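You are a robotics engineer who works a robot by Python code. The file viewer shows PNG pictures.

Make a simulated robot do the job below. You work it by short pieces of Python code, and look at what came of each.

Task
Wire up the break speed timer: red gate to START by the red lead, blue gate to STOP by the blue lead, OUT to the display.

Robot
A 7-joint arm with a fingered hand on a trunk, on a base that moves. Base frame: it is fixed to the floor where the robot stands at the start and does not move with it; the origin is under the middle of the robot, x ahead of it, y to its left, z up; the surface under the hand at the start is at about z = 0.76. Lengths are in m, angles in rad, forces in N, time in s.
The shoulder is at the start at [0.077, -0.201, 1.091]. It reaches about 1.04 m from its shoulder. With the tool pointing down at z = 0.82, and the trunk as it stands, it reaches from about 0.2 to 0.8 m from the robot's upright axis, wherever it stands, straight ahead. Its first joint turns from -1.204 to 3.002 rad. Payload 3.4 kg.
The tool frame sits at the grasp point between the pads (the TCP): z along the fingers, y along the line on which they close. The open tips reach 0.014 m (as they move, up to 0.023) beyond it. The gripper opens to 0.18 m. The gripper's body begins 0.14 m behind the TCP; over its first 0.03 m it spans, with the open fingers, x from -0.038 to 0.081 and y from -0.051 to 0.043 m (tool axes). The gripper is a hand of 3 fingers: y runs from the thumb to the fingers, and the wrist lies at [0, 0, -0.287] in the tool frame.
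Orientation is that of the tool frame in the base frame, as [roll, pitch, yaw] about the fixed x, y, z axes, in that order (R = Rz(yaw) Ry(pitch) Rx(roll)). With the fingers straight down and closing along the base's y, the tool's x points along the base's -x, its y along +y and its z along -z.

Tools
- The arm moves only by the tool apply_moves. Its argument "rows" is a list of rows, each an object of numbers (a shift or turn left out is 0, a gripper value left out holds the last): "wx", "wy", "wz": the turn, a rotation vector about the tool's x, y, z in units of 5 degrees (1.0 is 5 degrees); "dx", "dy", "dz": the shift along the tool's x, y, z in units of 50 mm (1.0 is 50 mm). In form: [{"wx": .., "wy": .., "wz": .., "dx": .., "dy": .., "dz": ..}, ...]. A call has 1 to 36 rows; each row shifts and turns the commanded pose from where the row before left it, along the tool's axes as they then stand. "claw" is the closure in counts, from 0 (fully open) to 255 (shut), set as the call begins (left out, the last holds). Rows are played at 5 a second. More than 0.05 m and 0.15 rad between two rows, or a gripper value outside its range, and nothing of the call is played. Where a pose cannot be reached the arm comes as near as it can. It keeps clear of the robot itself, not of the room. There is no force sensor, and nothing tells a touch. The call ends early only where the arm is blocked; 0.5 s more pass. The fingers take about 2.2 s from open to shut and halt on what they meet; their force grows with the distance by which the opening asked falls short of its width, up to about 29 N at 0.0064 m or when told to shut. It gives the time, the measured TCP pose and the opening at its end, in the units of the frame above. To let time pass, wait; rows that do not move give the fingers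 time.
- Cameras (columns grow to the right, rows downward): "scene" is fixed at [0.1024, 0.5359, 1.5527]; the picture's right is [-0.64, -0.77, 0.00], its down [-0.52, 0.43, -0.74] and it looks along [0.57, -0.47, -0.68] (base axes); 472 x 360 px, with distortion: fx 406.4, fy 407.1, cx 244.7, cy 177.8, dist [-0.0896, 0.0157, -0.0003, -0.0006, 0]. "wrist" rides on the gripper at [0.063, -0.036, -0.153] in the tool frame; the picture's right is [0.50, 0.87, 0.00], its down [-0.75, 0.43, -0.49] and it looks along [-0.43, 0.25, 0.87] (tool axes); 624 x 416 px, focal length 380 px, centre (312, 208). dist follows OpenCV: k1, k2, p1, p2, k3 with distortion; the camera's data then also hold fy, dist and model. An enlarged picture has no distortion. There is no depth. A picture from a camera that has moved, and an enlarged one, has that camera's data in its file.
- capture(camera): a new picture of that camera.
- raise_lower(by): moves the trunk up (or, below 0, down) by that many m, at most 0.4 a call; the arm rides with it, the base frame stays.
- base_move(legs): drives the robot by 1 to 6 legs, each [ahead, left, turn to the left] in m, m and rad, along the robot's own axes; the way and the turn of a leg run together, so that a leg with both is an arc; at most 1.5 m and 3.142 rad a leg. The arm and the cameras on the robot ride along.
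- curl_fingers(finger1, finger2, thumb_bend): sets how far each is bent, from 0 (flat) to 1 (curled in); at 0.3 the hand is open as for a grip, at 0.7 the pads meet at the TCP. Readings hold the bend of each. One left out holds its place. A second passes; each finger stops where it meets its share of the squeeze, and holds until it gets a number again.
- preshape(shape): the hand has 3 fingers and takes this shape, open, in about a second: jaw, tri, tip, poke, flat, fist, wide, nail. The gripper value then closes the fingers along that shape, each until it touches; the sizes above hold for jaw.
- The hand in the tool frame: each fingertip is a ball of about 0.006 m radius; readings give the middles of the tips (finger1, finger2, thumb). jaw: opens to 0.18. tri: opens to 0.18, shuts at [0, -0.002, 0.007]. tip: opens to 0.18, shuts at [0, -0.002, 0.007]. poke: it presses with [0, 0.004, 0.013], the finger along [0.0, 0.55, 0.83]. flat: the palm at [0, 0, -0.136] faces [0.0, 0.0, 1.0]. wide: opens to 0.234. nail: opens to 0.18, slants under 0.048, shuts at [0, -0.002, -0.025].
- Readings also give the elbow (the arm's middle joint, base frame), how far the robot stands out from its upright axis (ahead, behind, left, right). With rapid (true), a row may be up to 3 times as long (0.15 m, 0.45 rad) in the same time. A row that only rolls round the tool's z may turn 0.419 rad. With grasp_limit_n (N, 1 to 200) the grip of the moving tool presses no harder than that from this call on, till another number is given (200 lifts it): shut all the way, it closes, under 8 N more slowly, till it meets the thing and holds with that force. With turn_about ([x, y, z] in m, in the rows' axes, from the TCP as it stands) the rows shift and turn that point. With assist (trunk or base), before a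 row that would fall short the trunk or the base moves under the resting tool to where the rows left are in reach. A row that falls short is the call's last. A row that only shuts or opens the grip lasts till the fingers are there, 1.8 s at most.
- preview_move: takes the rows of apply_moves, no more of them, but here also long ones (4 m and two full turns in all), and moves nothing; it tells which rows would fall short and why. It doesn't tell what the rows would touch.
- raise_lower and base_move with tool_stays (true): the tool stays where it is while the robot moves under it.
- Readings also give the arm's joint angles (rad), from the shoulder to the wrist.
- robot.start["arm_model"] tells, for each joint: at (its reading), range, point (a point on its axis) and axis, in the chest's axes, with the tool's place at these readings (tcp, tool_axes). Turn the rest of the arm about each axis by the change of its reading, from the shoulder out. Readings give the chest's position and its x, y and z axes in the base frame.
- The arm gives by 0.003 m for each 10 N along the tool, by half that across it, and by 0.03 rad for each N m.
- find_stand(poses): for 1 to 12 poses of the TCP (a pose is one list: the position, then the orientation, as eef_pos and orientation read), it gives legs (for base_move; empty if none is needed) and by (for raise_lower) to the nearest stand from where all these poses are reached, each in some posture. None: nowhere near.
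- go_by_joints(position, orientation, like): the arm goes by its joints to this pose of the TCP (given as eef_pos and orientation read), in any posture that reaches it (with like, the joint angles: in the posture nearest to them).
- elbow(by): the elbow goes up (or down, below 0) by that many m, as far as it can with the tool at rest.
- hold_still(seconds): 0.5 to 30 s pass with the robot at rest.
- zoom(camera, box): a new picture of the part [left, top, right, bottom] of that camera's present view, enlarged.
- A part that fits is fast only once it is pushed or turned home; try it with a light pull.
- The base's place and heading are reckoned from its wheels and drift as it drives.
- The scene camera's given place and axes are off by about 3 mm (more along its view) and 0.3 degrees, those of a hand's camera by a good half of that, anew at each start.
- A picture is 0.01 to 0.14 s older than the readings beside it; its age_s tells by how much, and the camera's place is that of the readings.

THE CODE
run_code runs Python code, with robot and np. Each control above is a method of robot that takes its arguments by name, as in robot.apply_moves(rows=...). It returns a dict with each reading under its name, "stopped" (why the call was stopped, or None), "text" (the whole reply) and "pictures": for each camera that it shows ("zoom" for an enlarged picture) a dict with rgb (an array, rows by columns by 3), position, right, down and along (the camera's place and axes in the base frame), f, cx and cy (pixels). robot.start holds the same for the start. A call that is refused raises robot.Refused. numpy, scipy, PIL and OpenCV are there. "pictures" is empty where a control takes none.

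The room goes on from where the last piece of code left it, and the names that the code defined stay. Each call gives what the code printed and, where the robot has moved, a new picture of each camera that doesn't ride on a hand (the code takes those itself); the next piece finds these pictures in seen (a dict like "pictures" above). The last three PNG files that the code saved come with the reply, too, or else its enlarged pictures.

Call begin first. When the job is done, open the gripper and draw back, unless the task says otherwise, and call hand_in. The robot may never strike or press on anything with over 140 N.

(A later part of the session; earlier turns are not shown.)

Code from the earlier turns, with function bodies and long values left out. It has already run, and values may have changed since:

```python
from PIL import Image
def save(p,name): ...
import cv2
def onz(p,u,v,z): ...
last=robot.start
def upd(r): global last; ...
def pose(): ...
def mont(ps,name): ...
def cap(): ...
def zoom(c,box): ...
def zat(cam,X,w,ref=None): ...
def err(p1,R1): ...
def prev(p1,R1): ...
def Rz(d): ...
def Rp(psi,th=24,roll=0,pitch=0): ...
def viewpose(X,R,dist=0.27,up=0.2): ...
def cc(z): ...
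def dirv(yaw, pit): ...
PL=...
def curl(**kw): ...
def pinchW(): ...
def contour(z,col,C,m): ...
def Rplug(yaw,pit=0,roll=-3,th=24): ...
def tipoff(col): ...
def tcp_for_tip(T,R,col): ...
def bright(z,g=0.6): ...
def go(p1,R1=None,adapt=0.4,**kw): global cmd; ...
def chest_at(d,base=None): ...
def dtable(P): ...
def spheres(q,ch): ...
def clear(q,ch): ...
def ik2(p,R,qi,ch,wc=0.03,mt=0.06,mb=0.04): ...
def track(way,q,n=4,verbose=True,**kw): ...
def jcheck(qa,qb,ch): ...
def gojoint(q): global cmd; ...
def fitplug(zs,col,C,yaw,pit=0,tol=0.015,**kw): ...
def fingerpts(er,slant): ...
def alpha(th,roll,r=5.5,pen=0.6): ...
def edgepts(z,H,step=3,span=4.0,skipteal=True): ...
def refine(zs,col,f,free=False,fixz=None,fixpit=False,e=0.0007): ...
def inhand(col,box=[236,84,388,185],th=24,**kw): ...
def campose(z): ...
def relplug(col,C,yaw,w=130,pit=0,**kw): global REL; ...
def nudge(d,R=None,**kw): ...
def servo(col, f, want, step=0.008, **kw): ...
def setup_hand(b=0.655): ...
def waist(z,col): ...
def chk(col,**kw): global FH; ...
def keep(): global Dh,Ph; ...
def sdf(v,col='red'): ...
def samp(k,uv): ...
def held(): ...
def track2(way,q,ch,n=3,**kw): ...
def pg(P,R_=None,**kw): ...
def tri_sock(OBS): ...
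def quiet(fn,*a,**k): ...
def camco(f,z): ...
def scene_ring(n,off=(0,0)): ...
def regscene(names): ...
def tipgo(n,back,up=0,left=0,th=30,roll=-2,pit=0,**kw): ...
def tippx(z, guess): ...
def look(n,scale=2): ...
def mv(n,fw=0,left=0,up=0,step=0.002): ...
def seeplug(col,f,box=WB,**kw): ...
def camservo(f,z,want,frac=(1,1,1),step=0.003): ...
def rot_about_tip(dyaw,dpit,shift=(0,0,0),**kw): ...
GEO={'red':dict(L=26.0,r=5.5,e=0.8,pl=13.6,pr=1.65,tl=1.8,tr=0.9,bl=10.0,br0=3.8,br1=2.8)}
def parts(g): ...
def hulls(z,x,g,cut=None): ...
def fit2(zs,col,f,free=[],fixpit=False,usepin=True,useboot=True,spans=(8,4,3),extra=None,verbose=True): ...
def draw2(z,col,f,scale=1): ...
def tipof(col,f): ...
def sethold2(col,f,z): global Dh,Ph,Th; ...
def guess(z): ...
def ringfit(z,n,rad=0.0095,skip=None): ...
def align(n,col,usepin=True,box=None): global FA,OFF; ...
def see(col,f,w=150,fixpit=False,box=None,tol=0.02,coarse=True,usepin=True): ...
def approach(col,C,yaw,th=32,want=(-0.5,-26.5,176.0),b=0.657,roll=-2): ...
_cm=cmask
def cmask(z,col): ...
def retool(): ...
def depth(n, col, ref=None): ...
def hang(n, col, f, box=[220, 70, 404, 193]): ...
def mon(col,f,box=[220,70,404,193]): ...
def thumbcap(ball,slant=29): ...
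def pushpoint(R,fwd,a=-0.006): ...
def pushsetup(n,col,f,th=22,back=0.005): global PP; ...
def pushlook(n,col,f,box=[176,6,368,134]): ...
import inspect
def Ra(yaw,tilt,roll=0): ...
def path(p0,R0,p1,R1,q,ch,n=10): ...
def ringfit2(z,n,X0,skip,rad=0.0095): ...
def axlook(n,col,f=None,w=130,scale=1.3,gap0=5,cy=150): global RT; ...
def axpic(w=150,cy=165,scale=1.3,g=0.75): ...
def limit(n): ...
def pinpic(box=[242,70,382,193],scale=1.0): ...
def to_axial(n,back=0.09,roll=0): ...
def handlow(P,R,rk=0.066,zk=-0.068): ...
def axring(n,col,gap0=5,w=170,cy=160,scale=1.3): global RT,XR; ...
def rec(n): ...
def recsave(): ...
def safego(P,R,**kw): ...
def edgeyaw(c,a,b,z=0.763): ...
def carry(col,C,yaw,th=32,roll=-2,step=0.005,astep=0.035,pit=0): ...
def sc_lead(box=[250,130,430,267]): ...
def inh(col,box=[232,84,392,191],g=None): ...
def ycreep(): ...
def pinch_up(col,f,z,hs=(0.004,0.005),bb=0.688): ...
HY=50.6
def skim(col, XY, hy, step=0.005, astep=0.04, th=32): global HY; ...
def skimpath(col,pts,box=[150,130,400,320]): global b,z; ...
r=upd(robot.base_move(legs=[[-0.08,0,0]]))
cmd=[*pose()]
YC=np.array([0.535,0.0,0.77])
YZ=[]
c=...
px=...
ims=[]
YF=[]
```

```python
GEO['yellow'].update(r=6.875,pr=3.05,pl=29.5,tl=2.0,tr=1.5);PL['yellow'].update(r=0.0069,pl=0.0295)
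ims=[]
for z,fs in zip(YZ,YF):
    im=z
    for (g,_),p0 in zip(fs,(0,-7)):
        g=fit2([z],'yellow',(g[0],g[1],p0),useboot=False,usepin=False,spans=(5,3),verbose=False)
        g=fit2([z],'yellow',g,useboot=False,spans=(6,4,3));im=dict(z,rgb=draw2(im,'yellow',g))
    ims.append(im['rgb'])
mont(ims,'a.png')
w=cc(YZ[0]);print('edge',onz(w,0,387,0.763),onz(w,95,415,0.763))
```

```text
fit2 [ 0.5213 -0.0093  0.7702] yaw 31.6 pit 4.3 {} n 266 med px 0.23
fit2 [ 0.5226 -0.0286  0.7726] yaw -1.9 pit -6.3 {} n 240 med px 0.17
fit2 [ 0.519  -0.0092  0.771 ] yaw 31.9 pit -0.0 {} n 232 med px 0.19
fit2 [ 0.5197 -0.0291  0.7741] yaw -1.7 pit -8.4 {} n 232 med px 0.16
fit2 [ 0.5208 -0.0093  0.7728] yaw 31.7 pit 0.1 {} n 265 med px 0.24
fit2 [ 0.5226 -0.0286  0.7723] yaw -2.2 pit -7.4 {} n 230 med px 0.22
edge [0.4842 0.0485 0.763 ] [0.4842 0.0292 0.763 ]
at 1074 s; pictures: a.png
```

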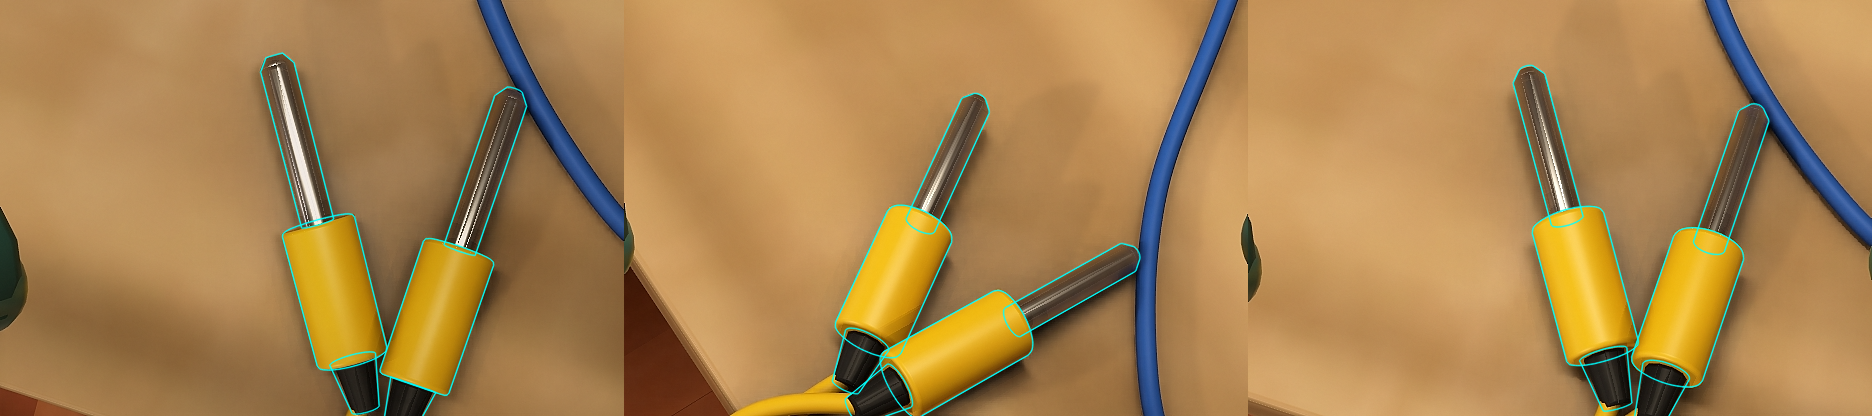

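```python
def pinchcam(z,gap):
    w=cc(z);C=np.c_[w['right'],w['down'],w['along']];du=(gap-7.5)/(2*np.sqrt(3))*0.8
    return np.array(w['position'])+C@np.array([-0.5,-26.5-0.866*du,173.3-0.497*du])/1000
def seepair(fa,fb,w=210):
    z=zat('wrist',(fa[0]+fb[0])/2+dirv((fa[1]+fb[1])/2,0)*0.01,w);out=[];im=z
    for g in (fa,fb):
        g=fit2([z],'yellow',g,useboot=False,usepin=False,spans=(14,8,4),verbose=False,fixpit=True)
        g=fit2([z],'yellow',g,useboot=False,spans=(5,3),verbose=False,fixpit=True);out.append(g);im=dict(z,rgb=draw2(im,'yellow',g))
    M=(out[0][0]+out[1][0])/2;d=M-pinchcam(z,24)
    print(last['time_s'],'A',out[0][0],round(out[0][1],1),'B',out[1][0],round(out[1][1],1),'mid-pinch',np.round(Rz(HY).T@d*1000,1))
    return out[0],out[1],d,im['rgb']
fa=(np.array([0.522,-0.0287,0.773]),-2,-7.4);fb=(np.array([0.5205,-0.0093,0.771]),31.7,0)
HY=15;CP2=np.array([0.009,-0.0052,0.007]);R=Rp(HY,16,-1);M=(fa[0]+fb[0])/2
quiet(curl,finger1=0.57,thumb_bend=0.57);print(last['fingertips'])
print(prev(M-R@CP2,R))
safego(M+[0,0,0.035]-R@CP2,R,step=0.015);upd(robot.hold_still(seconds=0.5))
fa,fb,d,im=seepair(fa,fb);mont([im,zat('scene',M,60)],'a.png')
```

```text
[[0.034, 0.0191, 0.0069], [-0.007, 0.0039, -0.025], [0.0, -0.0374, 0.0077]]
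every row is in reach
fingertips at the last pose, as now bent (base frame): [[0.538, -0.049, 0.776], [0.495, -0.026, 0.798], [0.52, 0.014, 0.773]]
at [ 0.5092 -0.0215  0.8117] err mm [-0.5  0.5  0.8] deg [ 0.21 -0.   -0.04] w 0.0511
1077.0 A [ 0.5248 -0.0271  0.7721] -2.0 B [ 0.5235 -0.0079  0.7717] 31.7 mid-pinch [ -2.4   1.8 -38.2]
at 1077 s; pictures: scene, a.png
```

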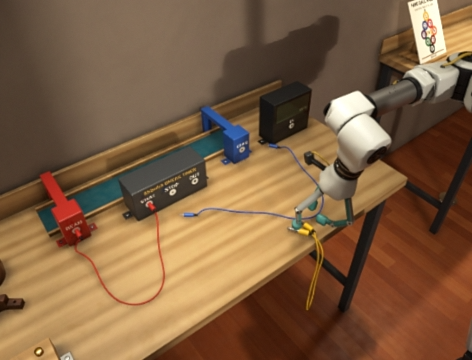

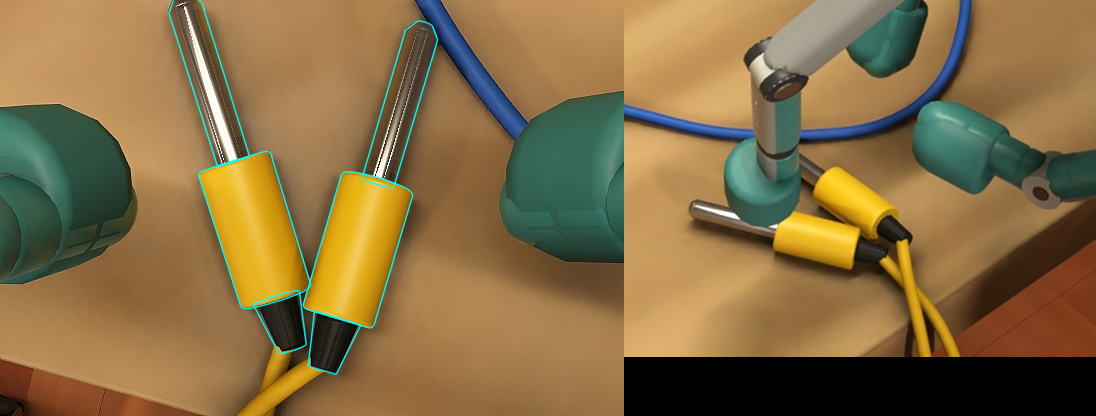

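```python
quiet(curl,finger1=0.598,thumb_bend=0.598);t=last['fingertips'];print(t,np.linalg.norm(np.array(t[0])-t[2])-0.012)
nudge(d+[0,0,0.016],step=0.006);upd(robot.hold_still(seconds=0.5));fa,fb,d,im0=seepair(fa,fb)
nudge(d+[0,0,0.006],step=0.004);upd(robot.hold_still(seconds=0.5));fa,fb,d,im1=seepair(fa,fb)
mont([im0,im1,zat('scene',M,60)],'a.png');print(pose()[0]+pose()[1]@CP2,np.round(err(*cmd)[0]*1000,1))
```

```text
[[0.0268, 0.0156, 0.0077], [-0.007, 0.0039, -0.025], [0.0005, -0.0312, 0.0079]] 0.04168398271365492
1079.7 A [ 0.5226 -0.027   0.7726] -2.0 B [ 0.5213 -0.0079  0.7723] 31.8 mid-pinch [ -0.9  -0.6 -14.2]
1081.3 A [ 0.523  -0.028   0.7726] -2.0 B [ 0.5217 -0.0089  0.7719] 31.9 mid-pinch [-0.5  1.  -6. ]
[ 0.5192 -0.0169  0.777 ] [1.6 1.6 0.2]
at 1081 s; pictures: scene, a.png
```

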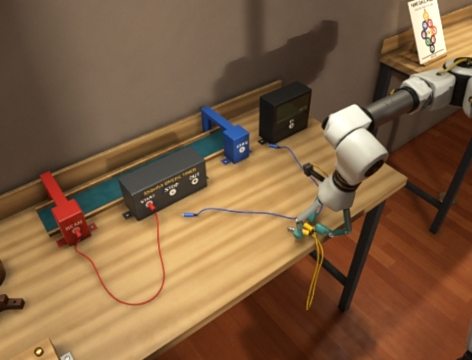

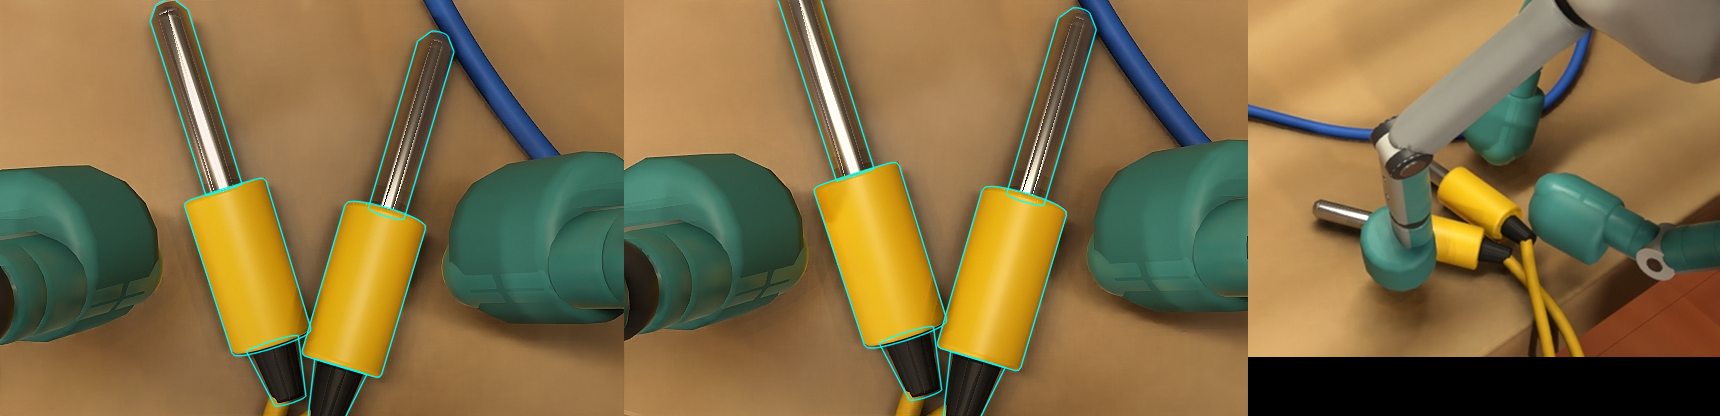

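```python
nudge([d[0],d[1],-0.003],step=0.003);upd(robot.hold_still(seconds=0.5));fa,fb,d,im0=seepair(fa,fb);print(cmd[0][2],pose()[0][2],last['fingertips'])
for i in range(3):
    d0=d[2];nudge([0,0,-0.002],step=0.002);upd(robot.hold_still(seconds=0.5));fa,fb,d,im1=seepair(fa,fb);print(cmd[0][2],pose()[0][2],last['fingertips'])
    if d[2]>0.0005: break
mont([im0,im1,zat('scene',M,60)],'a.png')
```

```text
1083.5 A [ 0.5229 -0.027   0.7737] -1.9 B [ 0.5215 -0.0078  0.7728] 32.0 mid-pinch [ 0.4  0.6 -3.2]
0.7777345235951107 0.7768 [[0.0268, 0.0156, 0.0077], [-0.007, 0.0039, -0.025], [0.0005, -0.0312, 0.0079]]
1084.5 A [ 0.5224 -0.0281  0.7737] -2.0 B [ 0.5211 -0.0089  0.773 ] 31.6 mid-pinch [ 0.4  1.  -2. ]
0.7757345235951107 0.7765 [[0.0268, 0.0156, 0.0077], [-0.007, 0.0039, -0.025], [0.0005, -0.0312, 0.0079]]
1085.9 A [ 0.5228 -0.0282  0.7737] -1.9 B [ 0.5214 -0.009   0.773 ] 32.0 mid-pinch [0.8 0.9 0.6]
0.7737345235951107 0.7743 [[0.0268, 0.0156, 0.0077], [-0.007, 0.0039, -0.025], [0.0005, -0.0312, 0.0079]]
at 1086 s; pictures: scene, a.png
```

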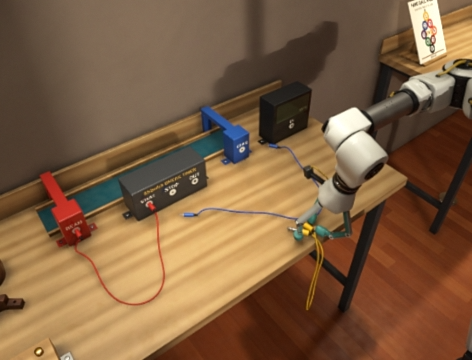

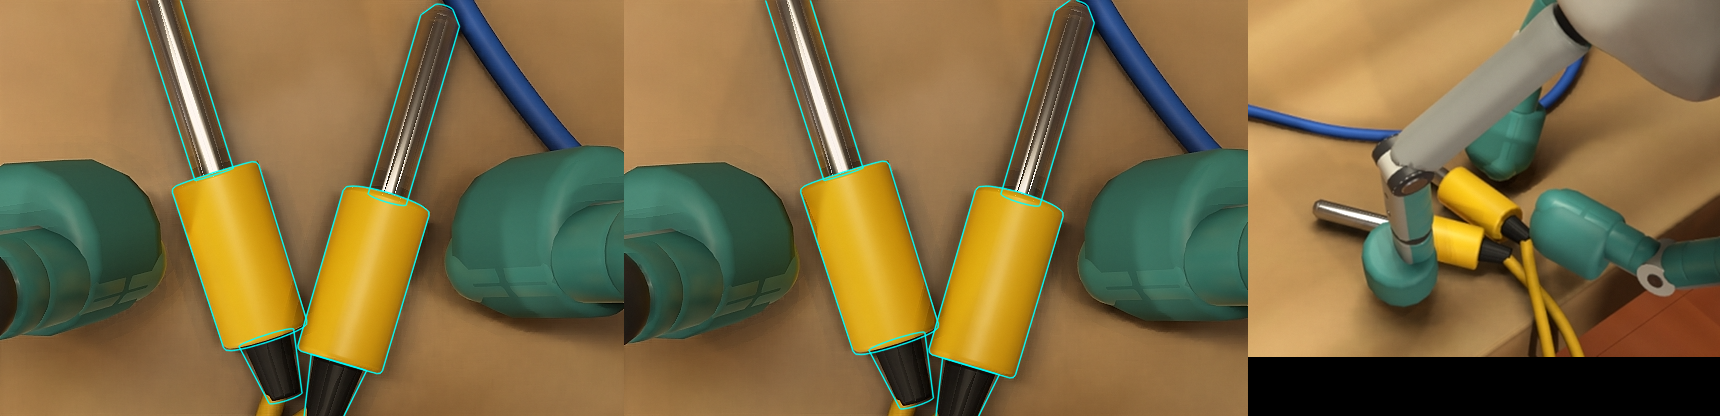

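```python
for i in range(4):
    d0=d[2];nudge(np.r_[d[:2]*0.5,-0.0015],step=0.002);upd(robot.hold_still(seconds=0.5));fa,fb,d,im1=seepair(fa,fb);print(round(cmd[0][2],4),pose()[0][2],last['fingertips'])
    if d[2]-d0<0.0005 and i>0: break
mont([im1,zat('scene',M,60)],'a.png')
```

```text
1087.9 A [ 0.5224 -0.0266  0.7727] -1.9 B [ 0.5211 -0.0074  0.7717] 32.0 mid-pinch [ 1.1 -0.2  1.3]
0.7722 0.7731 [[0.0268, 0.0156, 0.0077], [-0.007, 0.0039, -0.025], [0.0005, -0.0312, 0.0079]]
1088.9 A [ 0.5229 -0.0278  0.7708] -1.9 B [ 0.5215 -0.0086  0.7698] 32.0 mid-pinch [-0.4  0.3  2.5]
0.7707 0.7718 [[0.0268, 0.0156, 0.0077], [-0.007, 0.0039, -0.025], [0.0005, -0.0312, 0.0079]]
1089.8 A [ 0.5217 -0.0265  0.7722] -1.9 B [ 0.5204 -0.0074  0.7712] 31.7 mid-pinch [ 0.3 -0.2  4. ]
0.7692 0.7693 [[0.0268, 0.0156, 0.0077], [-0.007, 0.0039, -0.025], [0.0006, -0.0314, 0.0071]]
1091.0 A [ 0.5224 -0.0284  0.7719] -1.9 B [ 0.5211 -0.0092  0.7709] 32.0 mid-pinch [ 0.  -0.9  3.5]
0.7677 0.7708 [[0.0268, 0.0156, 0.0077], [-0.007, 0.0039, -0.025], [-0.0002, -0.0299, 0.0067]]
at 1091 s; pictures: scene, a.png
```

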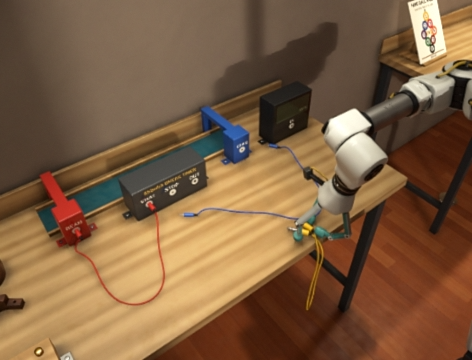

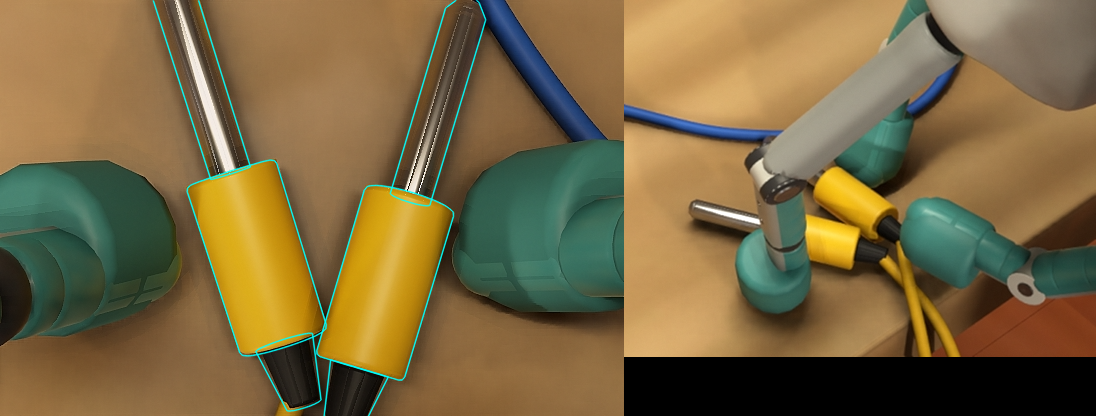

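```python
nudge([0,0,0.7728-cmd[0][2]],step=0.003);limit(8)
def wpic(box=[207,70,417,210]): return bright(zoom('wrist',box),0.8)
ims=[]
for bb in (0.615,0.635):
    quiet(curl,finger1=bb,thumb_bend=bb);upd(robot.hold_still(seconds=0.5));t=last['fingertips'];print(t,np.linalg.norm(np.array(t[0])-t[2])-0.012,pose()[0][2]);ims.append(wpic())
mont(ims+[zat('scene',M,60)],'a.png')
```

```text
[[0.0231, 0.0137, 0.0066], [-0.007, 0.0039, -0.025], [0.0, -0.0263, 0.007]] 0.03419274834863152 0.7735
[[0.0202, 0.0106, 0.0066], [-0.007, 0.0039, -0.025], [-0.0001, -0.0206, 0.0075]] 0.025233586988094494 0.7736
at 1096 s; pictures: scene, a.png
```

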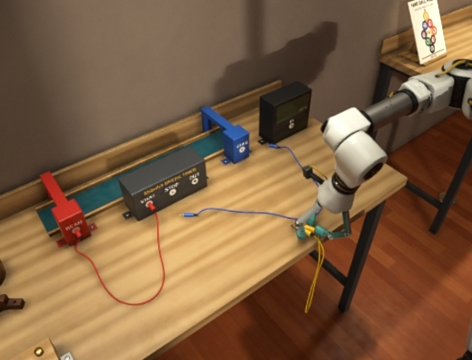

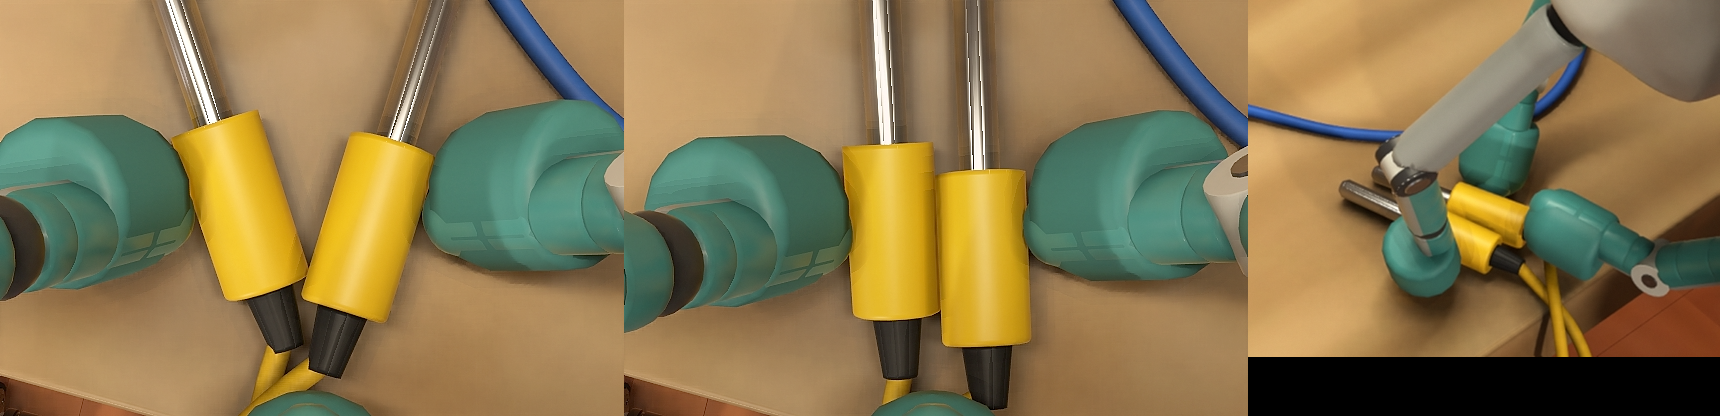

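```python
def pairmove(XY,hy,step=0.004,astep=0.03):
    global HY
    P=cmd[0]+cmd[1]@CP2;R=Rp(hy,16,-1);go(np.r_[XY,P[2]]-R@CP2,R,step=step,astep=astep,quiet=True,adapt=0);HY=hy
    upd(robot.hold_still(seconds=0.5));print(last['time_s'],pose()[0]+pose()[1]@CP2,last['fingertips']);return wpic([192,50,432,210])
P=cmd[0]+cmd[1]@CP2;print(P)
im=pairmove(P[:2]+[0.014,0.014],18)
mont([im,zoom('scene',[250,180,370,271])],'a.png')
```

```text
[ 0.5177 -0.0171  0.7689]
1099.7 [ 0.5311 -0.0034  0.7688] [[0.0201, 0.0111, 0.0086], [-0.007, 0.0039, -0.025], [-0.0002, -0.0218, 0.0078]]
at 1100 s; pictures: scene, a.png
```

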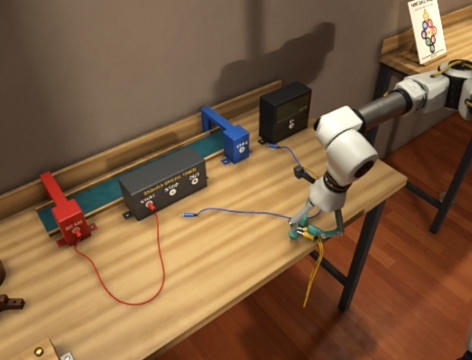

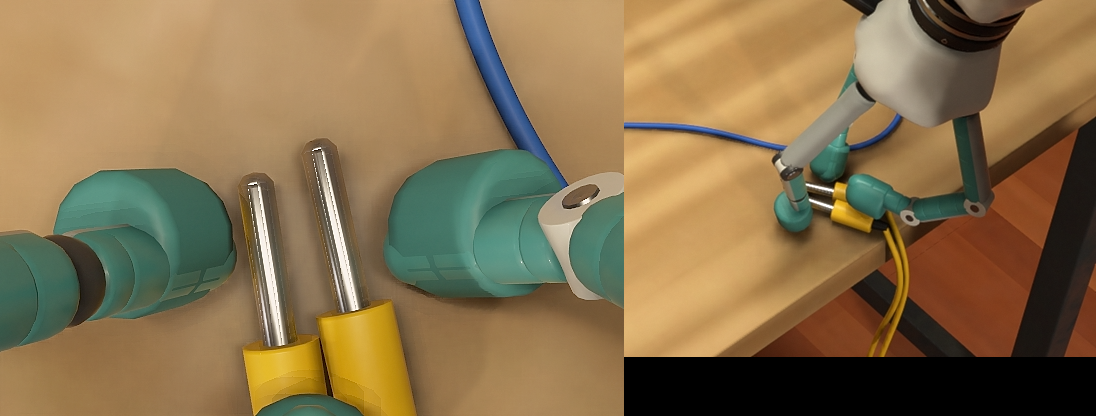

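```python
z1=zoom('scene',[280,205,336,248]);upd(robot.hold_still(seconds=0.5));z2=zoom('scene',[280,205,336,248]);print(np.abs(np.asarray(z1['rgb']).astype(float)-z2['rgb']).mean())
z=zoom('wrist',[192,90,432,250]);mont([bright(z,0.8),z1,z2],'a.png');save(cap(),'b.png')
```

```text
0.9079626200762791
at 1101 s; pictures: scene, a.png, b.png
```

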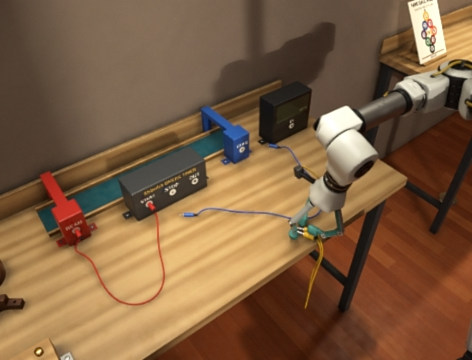

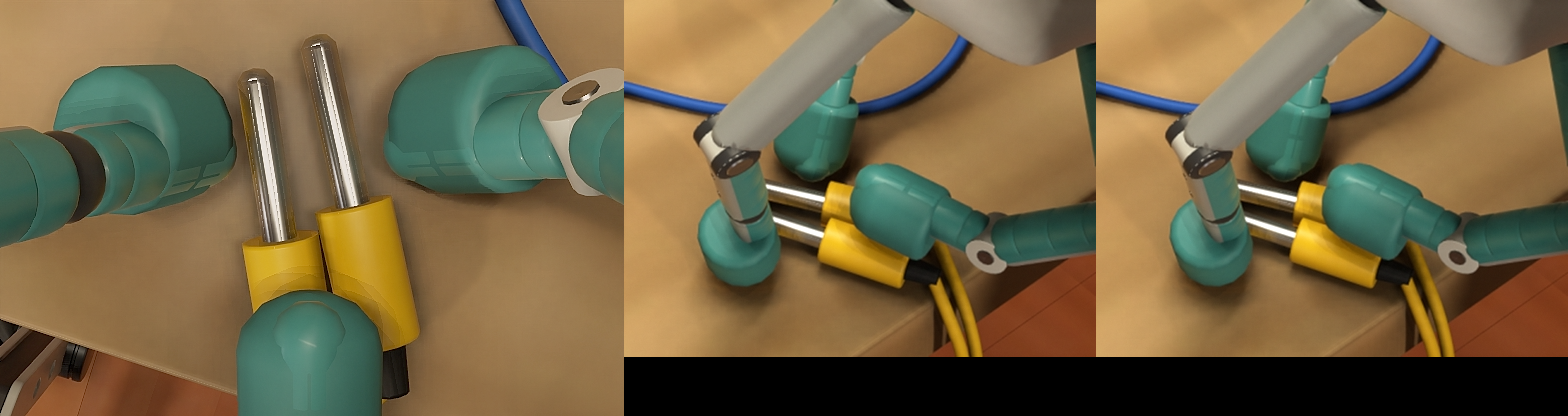

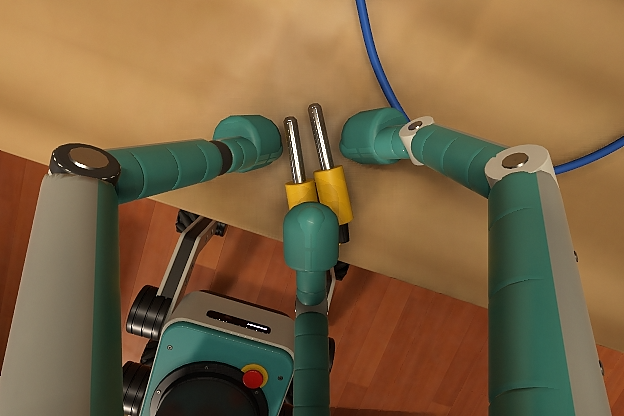

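```python
w=cc(z)
def fromimg(w,t,r_,z0=0.771):
    T,Rr=onz(w,*t,z0),onz(w,*r_,z0);d=T-Rr;d/=np.linalg.norm(d);return (Rr-d*0.013,np.degrees(np.arctan2(d[1],d[0])),0)
fb=fromimg(w,(255,70),(281,238));fa=fromimg(w,(317,36),(353,205));print(fa,fb)
nudge([0,0,0.024],step=0.004)
quiet(curl,finger1=0.598,thumb_bend=0.598)
HY=(fa[1]+fb[1])/2;R=Rp(HY,16,-1);M=(fa[0]+fb[0])/2;print(HY,M)
safego(M+[0,0,0.022]-R@CP2,R,step=0.006,astep=0.04);upd(robot.hold_still(seconds=0.5))
fa,fb,d,im=seepair(fa,fb);mont([im,zoom('scene',[280,205,336,248])],'a.png')
```

```text
(array([ 0.5152, -0.0214,  0.771 ]), np.float64(30.261521558804382), 0) (array([ 0.5052, -0.0102,  0.771 ]), np.float64(26.022358658782668), 0)
28.141940108793527 [ 0.5102 -0.0158  0.771 ]
at [ 0.4992 -0.022   0.7979] err mm [-0.5 -0.6  1. ] deg [0.21 0.1  0.11] w 0.0386
1105.6 A [ 0.5141 -0.0221  0.7703] 30.5 B [ 0.5038 -0.0108  0.7699] 26.1 mid-pinch [ -3.1   3.2 -25.2]
at 1106 s; pictures: scene, a.png
```

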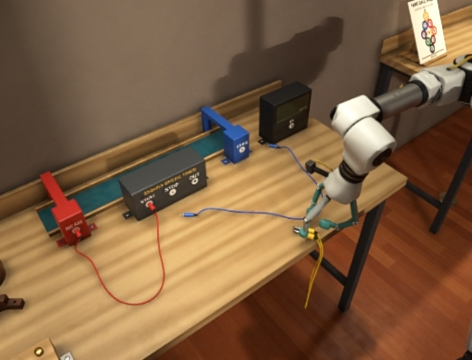

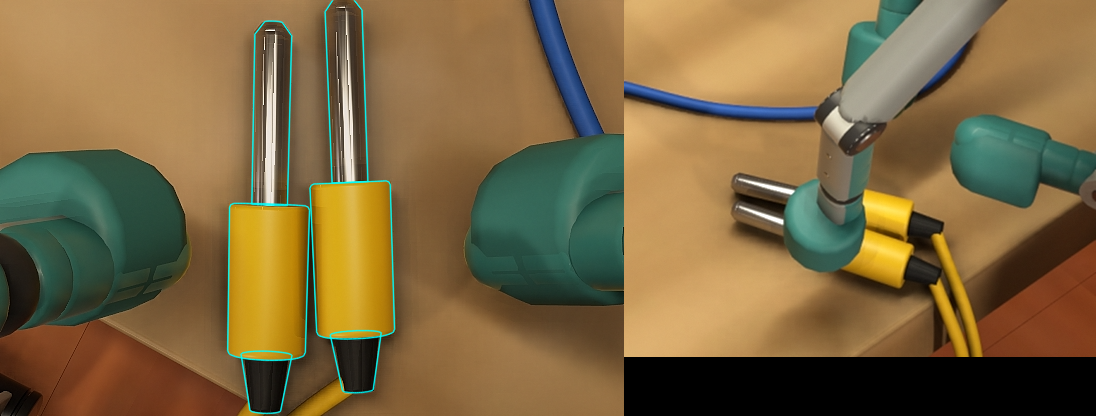

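```python
fwd=dirv(HY,0)
nudge(np.r_[d[:2],-0.013]+fwd*0.002,step=0.004);upd(robot.hold_still(seconds=0.5));fa,fb,d,im0=seepair(fa,fb)
nudge(np.r_[d[:2],0.7695-(cmd[0]+cmd[1]@CP2)[2]]+fwd*0.002,step=0.003);upd(robot.hold_still(seconds=0.5));fa,fb,d,im1=seepair(fa,fb)
print(pose()[0]+pose()[1]@CP2)
mont([im0,im1],'a.png')
```

```text
1107.3 A [ 0.5147 -0.0197  0.7714] 30.7 B [ 0.5042 -0.0086  0.7711] 26.2 mid-pinch [ -2.3  -0.7 -10.6]
1109.2 A [ 0.5149 -0.0199  0.7728] 30.6 B [ 0.5045 -0.0087  0.7726] 26.2 mid-pinch [-1.6 -0.6 -0.4]
[ 0.5062 -0.0135  0.7691]
at 1109 s; pictures: scene, a.png
```

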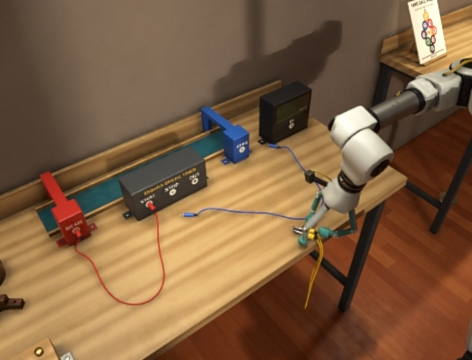

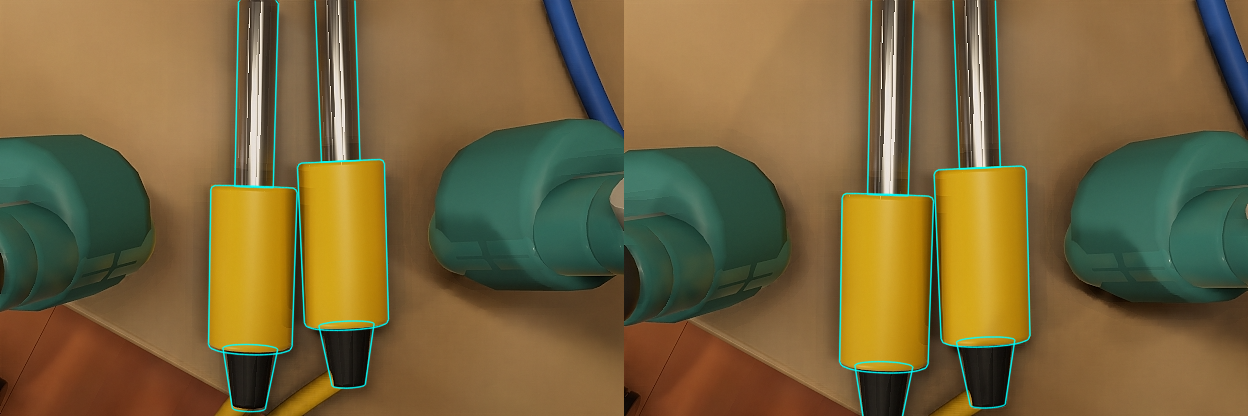

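```python
nudge(Rz(HY)@np.array([0.0015,-0.001,0]),step=0.002);limit(8)
quiet(curl,finger1=0.655,thumb_bend=0.655);upd(robot.hold_still(seconds=0.5));t=last['fingertips'];print(t,np.linalg.norm(np.array(t[0])-t[2])-0.012,pose()[0]+pose()[1]@CP2,last['bend'])
mont([wpic(),zoom('scene',[280,205,336,248])],'a.png')
```

```text
[[0.0177, 0.0121, 0.0084], [-0.007, 0.0039, -0.025], [-0.0001, -0.02, 0.0087]] 0.024706130278197406 [ 0.5084 -0.0139  0.7708] [0.64, 0.74, 0.65]
at 1112 s; pictures: scene, a.png
```

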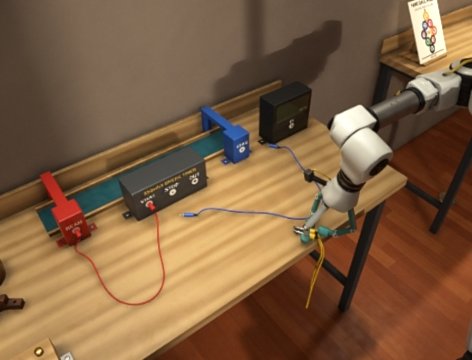

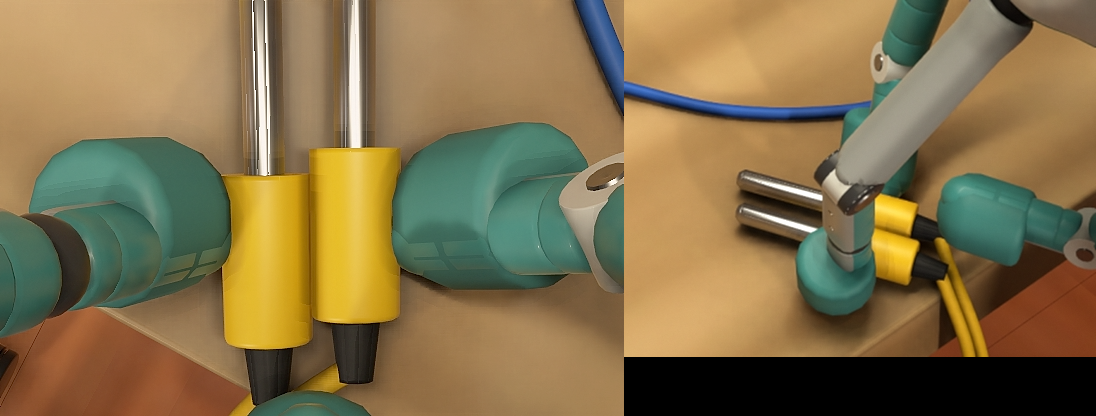

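```python
P=cmd[0]+cmd[1]@CP2
im=pairmove(P[:2]+dirv(HY-5,0)[:2]*0.008,HY,step=0.002)
mont([im,zoom('scene',[280,205,336,248])],'a.png')
```

```text
1113.9 [ 0.5161 -0.0121  0.7698] [[0.0177, 0.0121, 0.0084], [-0.007, 0.0039, -0.025], [0.0001, -0.019, 0.0084]]
at 1114 s; pictures: scene, a.png
```

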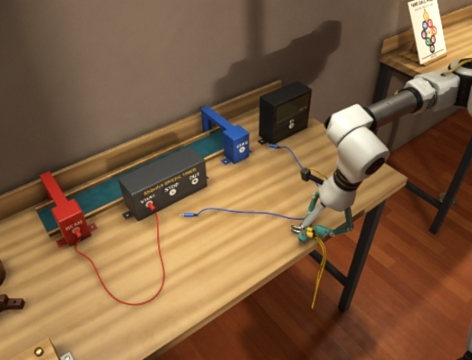

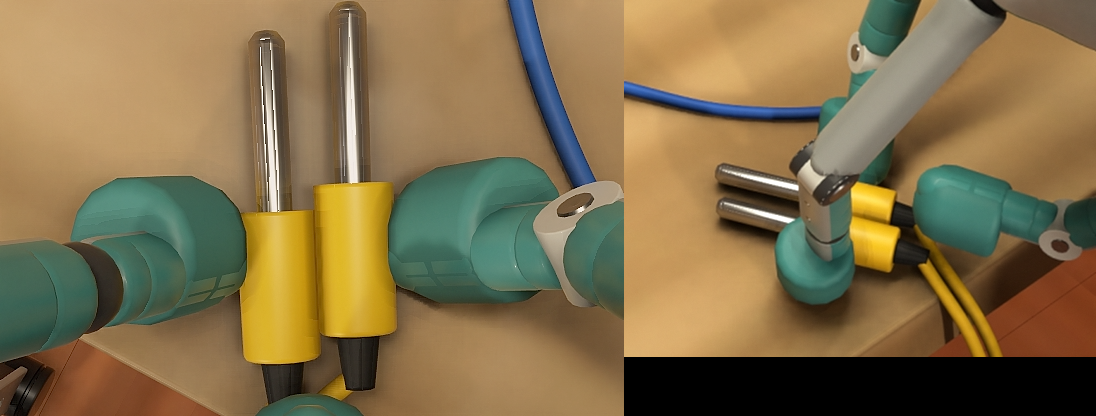

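```python
ims=[]
def yfront(im):
    m=cmask({'rgb':im},'yellow');m=cv2.morphologyEx(m,cv2.MORPH_OPEN,np.ones((25,25),np.uint8));ys,xs=np.nonzero(m);return np.array([xs.mean(),ys.mean(),len(xs)]) if len(xs) else np.zeros(3)
ref=yfront(im);print(ref)
for hd,dist,hy in ((32,0.015,29),(40,0.02,32),(48,0.025,35)):
    P=cmd[0]+cmd[1]@CP2;im=pairmove(P[:2]+dirv(hd,0)[:2]*dist,hy,step=0.003);ims.append(im[:,130:500]);q=yfront(im);print(q)
    if abs(q[1]-ref[1])>12: print('slip');break
mont(ims+[zoom('scene',[200,160,400,312])],'a.png')
```

```text
[  317.2767   281.4365 13724.    ]
1115.9 [ 0.5293 -0.0054  0.7701] [[0.0194, 0.0123, 0.0094], [-0.007, 0.0039, -0.025], [-0.0005, -0.0178, 0.0072]]
[  322.8925   280.1407 13351.    ]
1118.5 [0.5448 0.0096 0.7709] [[0.0206, 0.0118, 0.0092], [-0.007, 0.0039, -0.025], [-0.0005, -0.0178, 0.0072]]
[  328.4102   277.5303 14089.    ]
1121.7 [0.5608 0.0264 0.7682] [[0.0204, 0.0121, 0.0088], [-0.007, 0.0039, -0.025], [-0.0005, -0.0179, 0.0071]]
[  326.969    281.2408 14434.    ]
at 1122 s; pictures: scene, a.png
```

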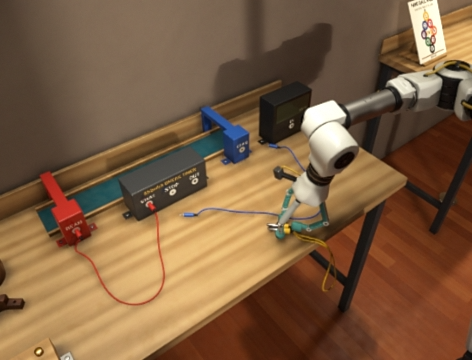

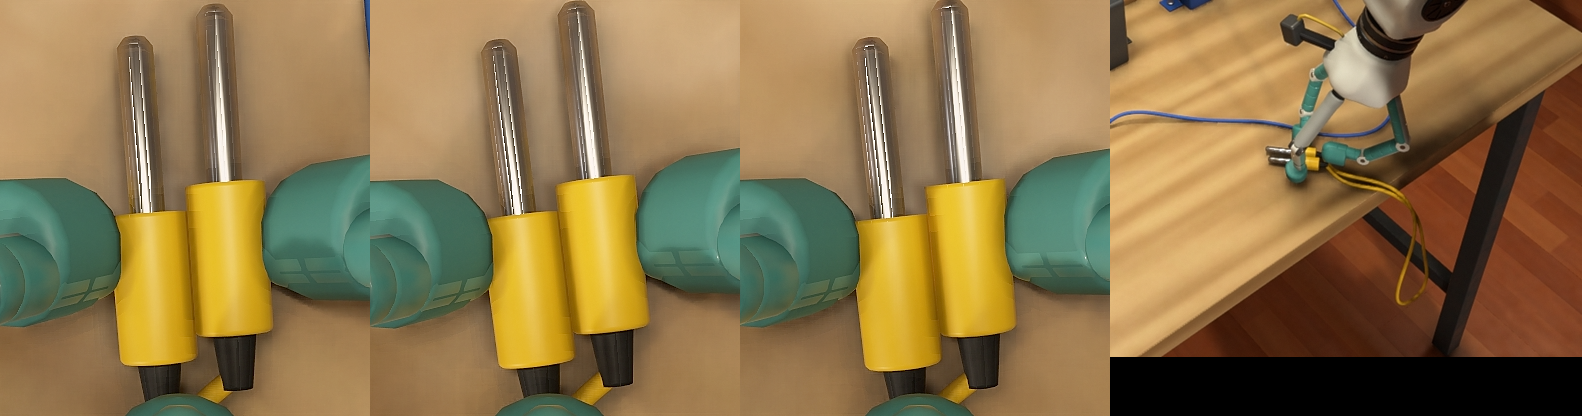

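```python
def pairpath(pts):
    ims=[]
    for XY,hy in pts:
        im=pairmove(XY,hy,step=0.004);ims.append(im[:,130:500]);q=yfront(im);print(q)
        if abs(q[1]-ref[1])>14: print('slip');break
    mont(ims,'a.png');save(zoom('scene',[130,150,380,340]),'b.png')
pairpath([((0.577,0.06),44),((0.59,0.10),52),((0.598,0.145),58)])
```

```text
1127.9 [0.5767 0.0599 0.7694] [[0.0204, 0.0121, 0.0088], [-0.007, 0.0039, -0.025], [-0.0004, -0.018, 0.0075]]
[  342.3513   266.5544 11903.    ]
slip
at 1128 s; pictures: scene, a.png, b.png
```

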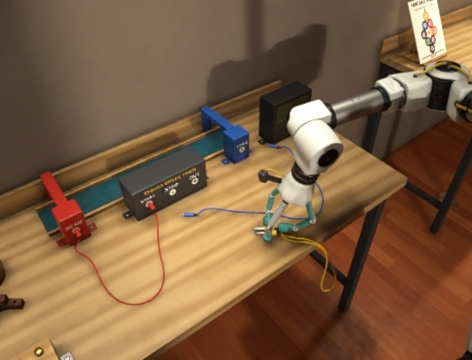

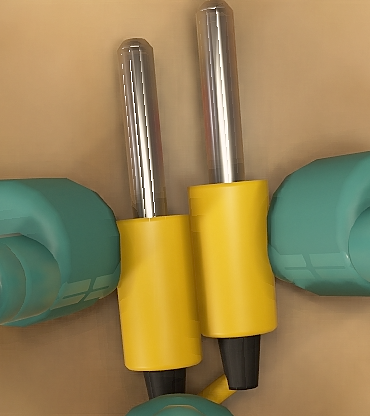

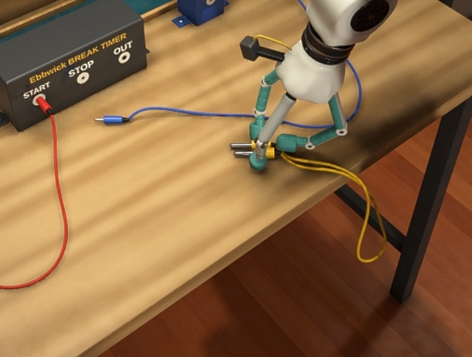

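```python
def yfront(im):
    a=im.astype(float);m=((a[...,2]<0.42*a[...,1])&(a[...,1]>0.6*a[...,0])).astype(np.uint8);m=cv2.morphologyEx(m,cv2.MORPH_OPEN,np.ones((25,25),np.uint8));ys,xs=np.nonzero(m);return np.array([xs.mean(),ys.mean(),len(xs)]) if len(xs) else np.zeros(3)
ref=yfront(wpic([192,50,432,210]));print(ref)
pairpath([((0.59,0.10),54),((0.598,0.145),60),((0.603,0.19),63)])
```

```text
[  324.7457   276.9256 21407.    ]
1131.6 [0.5906 0.1011 0.7695] [[0.0185, 0.0111, 0.0095], [-0.007, 0.0039, -0.025], [0.0002, -0.0187, 0.0074]]
[  321.3369   273.7685 20758.    ]
1135.4 [0.5967 0.1451 0.7705] [[0.0189, 0.0125, 0.0079], [-0.007, 0.0039, -0.025], [0.0004, -0.0175, 0.007]]
[  327.5002   283.2452 19930.    ]
1139.3 [0.6037 0.1898 0.7689] [[0.0181, 0.0119, 0.0084], [-0.007, 0.0039, -0.025], [-0.0005, -0.0184, 0.0083]]
[  325.3528   282.1348 20102.    ]
at 1140 s; pictures: scene, a.png, b.png
```

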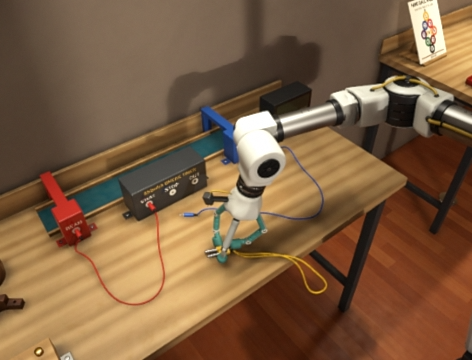

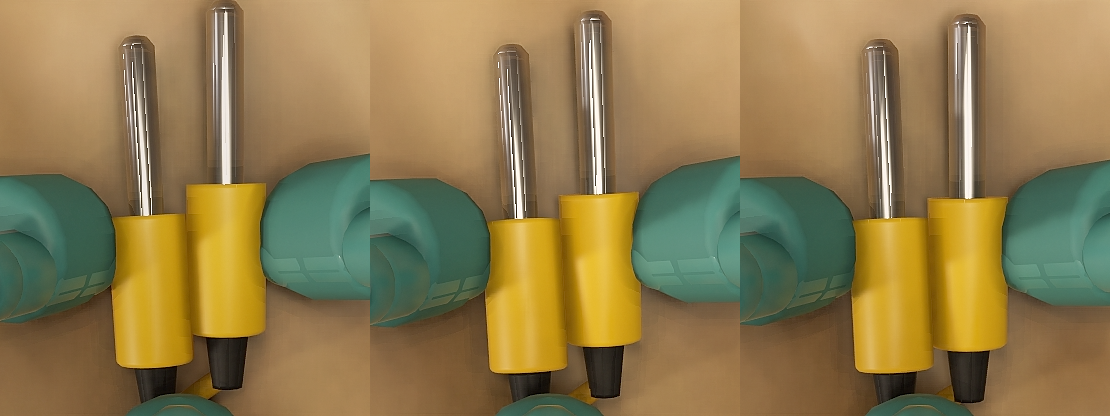

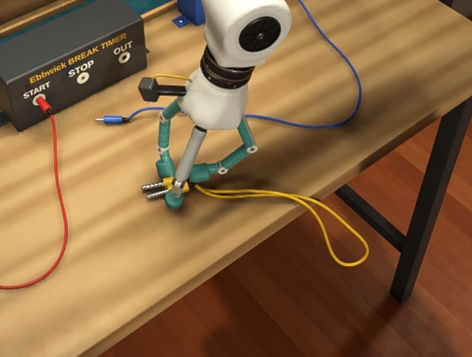

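```python
pairpath([((0.61,0.23),62),((0.618,0.262),56)])
im=wpic([142,10,482,237]);Image.fromarray(im).save('c.png')
```

```text
1143.5 [0.6105 0.2309 0.7681] [[0.0194, 0.0117, 0.0088], [-0.007, 0.0039, -0.025], [-0.0006, -0.0181, 0.0074]]
[  330.8817   278.1162 19337.    ]
1146.8 [0.6187 0.2638 0.7693] [[0.0202, 0.011, 0.0092], [-0.007, 0.0039, -0.025], [-0.0003, -0.0172, 0.007]]
[  331.1271   273.6675 18650.    ]
at 1147 s; pictures: scene, a.png, b.png, c.png
```

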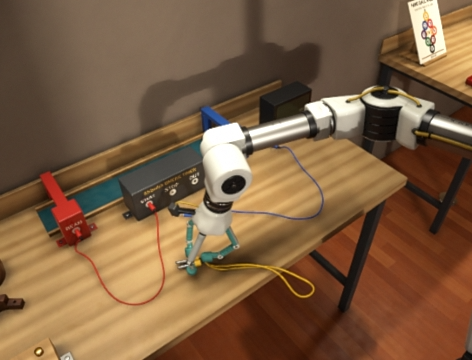

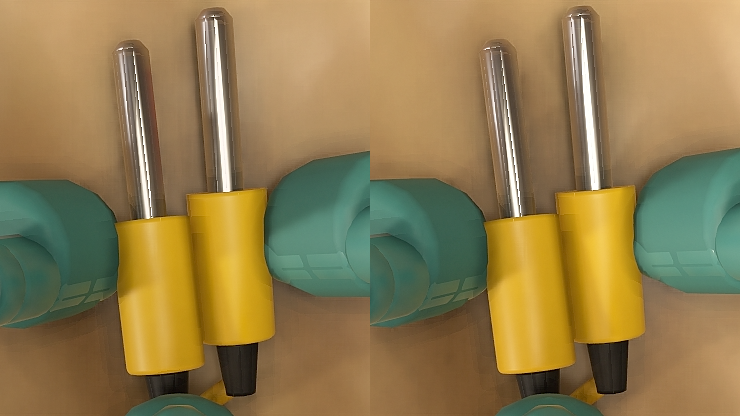

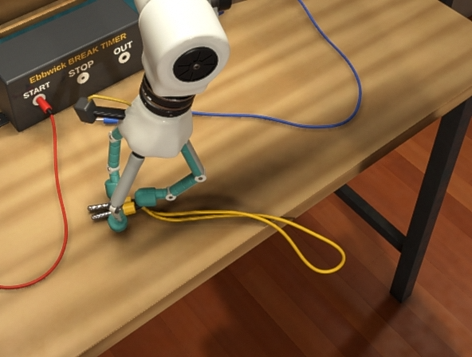

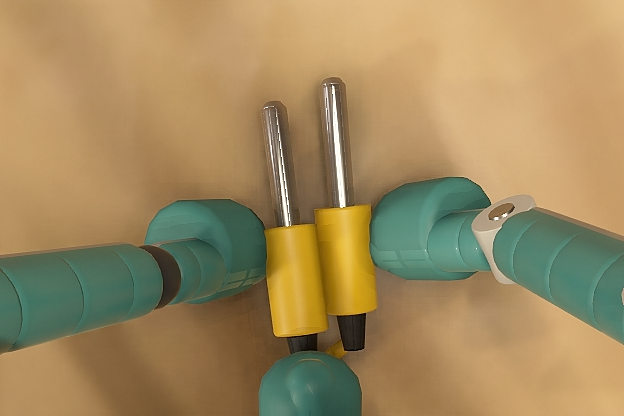

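```python
nudge([0,0,-0.0008]);quiet(curl,finger1=0.625,thumb_bend=0.625);upd(robot.hold_still(seconds=1.0));im0=wpic()
quiet(curl,finger1=0.6,thumb_bend=0.6);upd(robot.hold_still(seconds=1.5));im1=wpic()
nudge([0,0,0.04],step=0.008)
mont([im0,im1],'a.png')
safego([0.66,0.10,0.90],Rp(30,28,0),step=0.025);upd(robot.hold_still(seconds=0.5))
save(zoom('scene',[130,110,400,316]),'b.png');save(cap(),'c.png')
```

```text
at [0.6621 0.1017 0.8983] err mm [ 2.1  1.7 -1.7] deg [ 0.1   0.09 -0.27] w 0.0348
at 1158 s; pictures: scene, a.png, b.png, c.png
```

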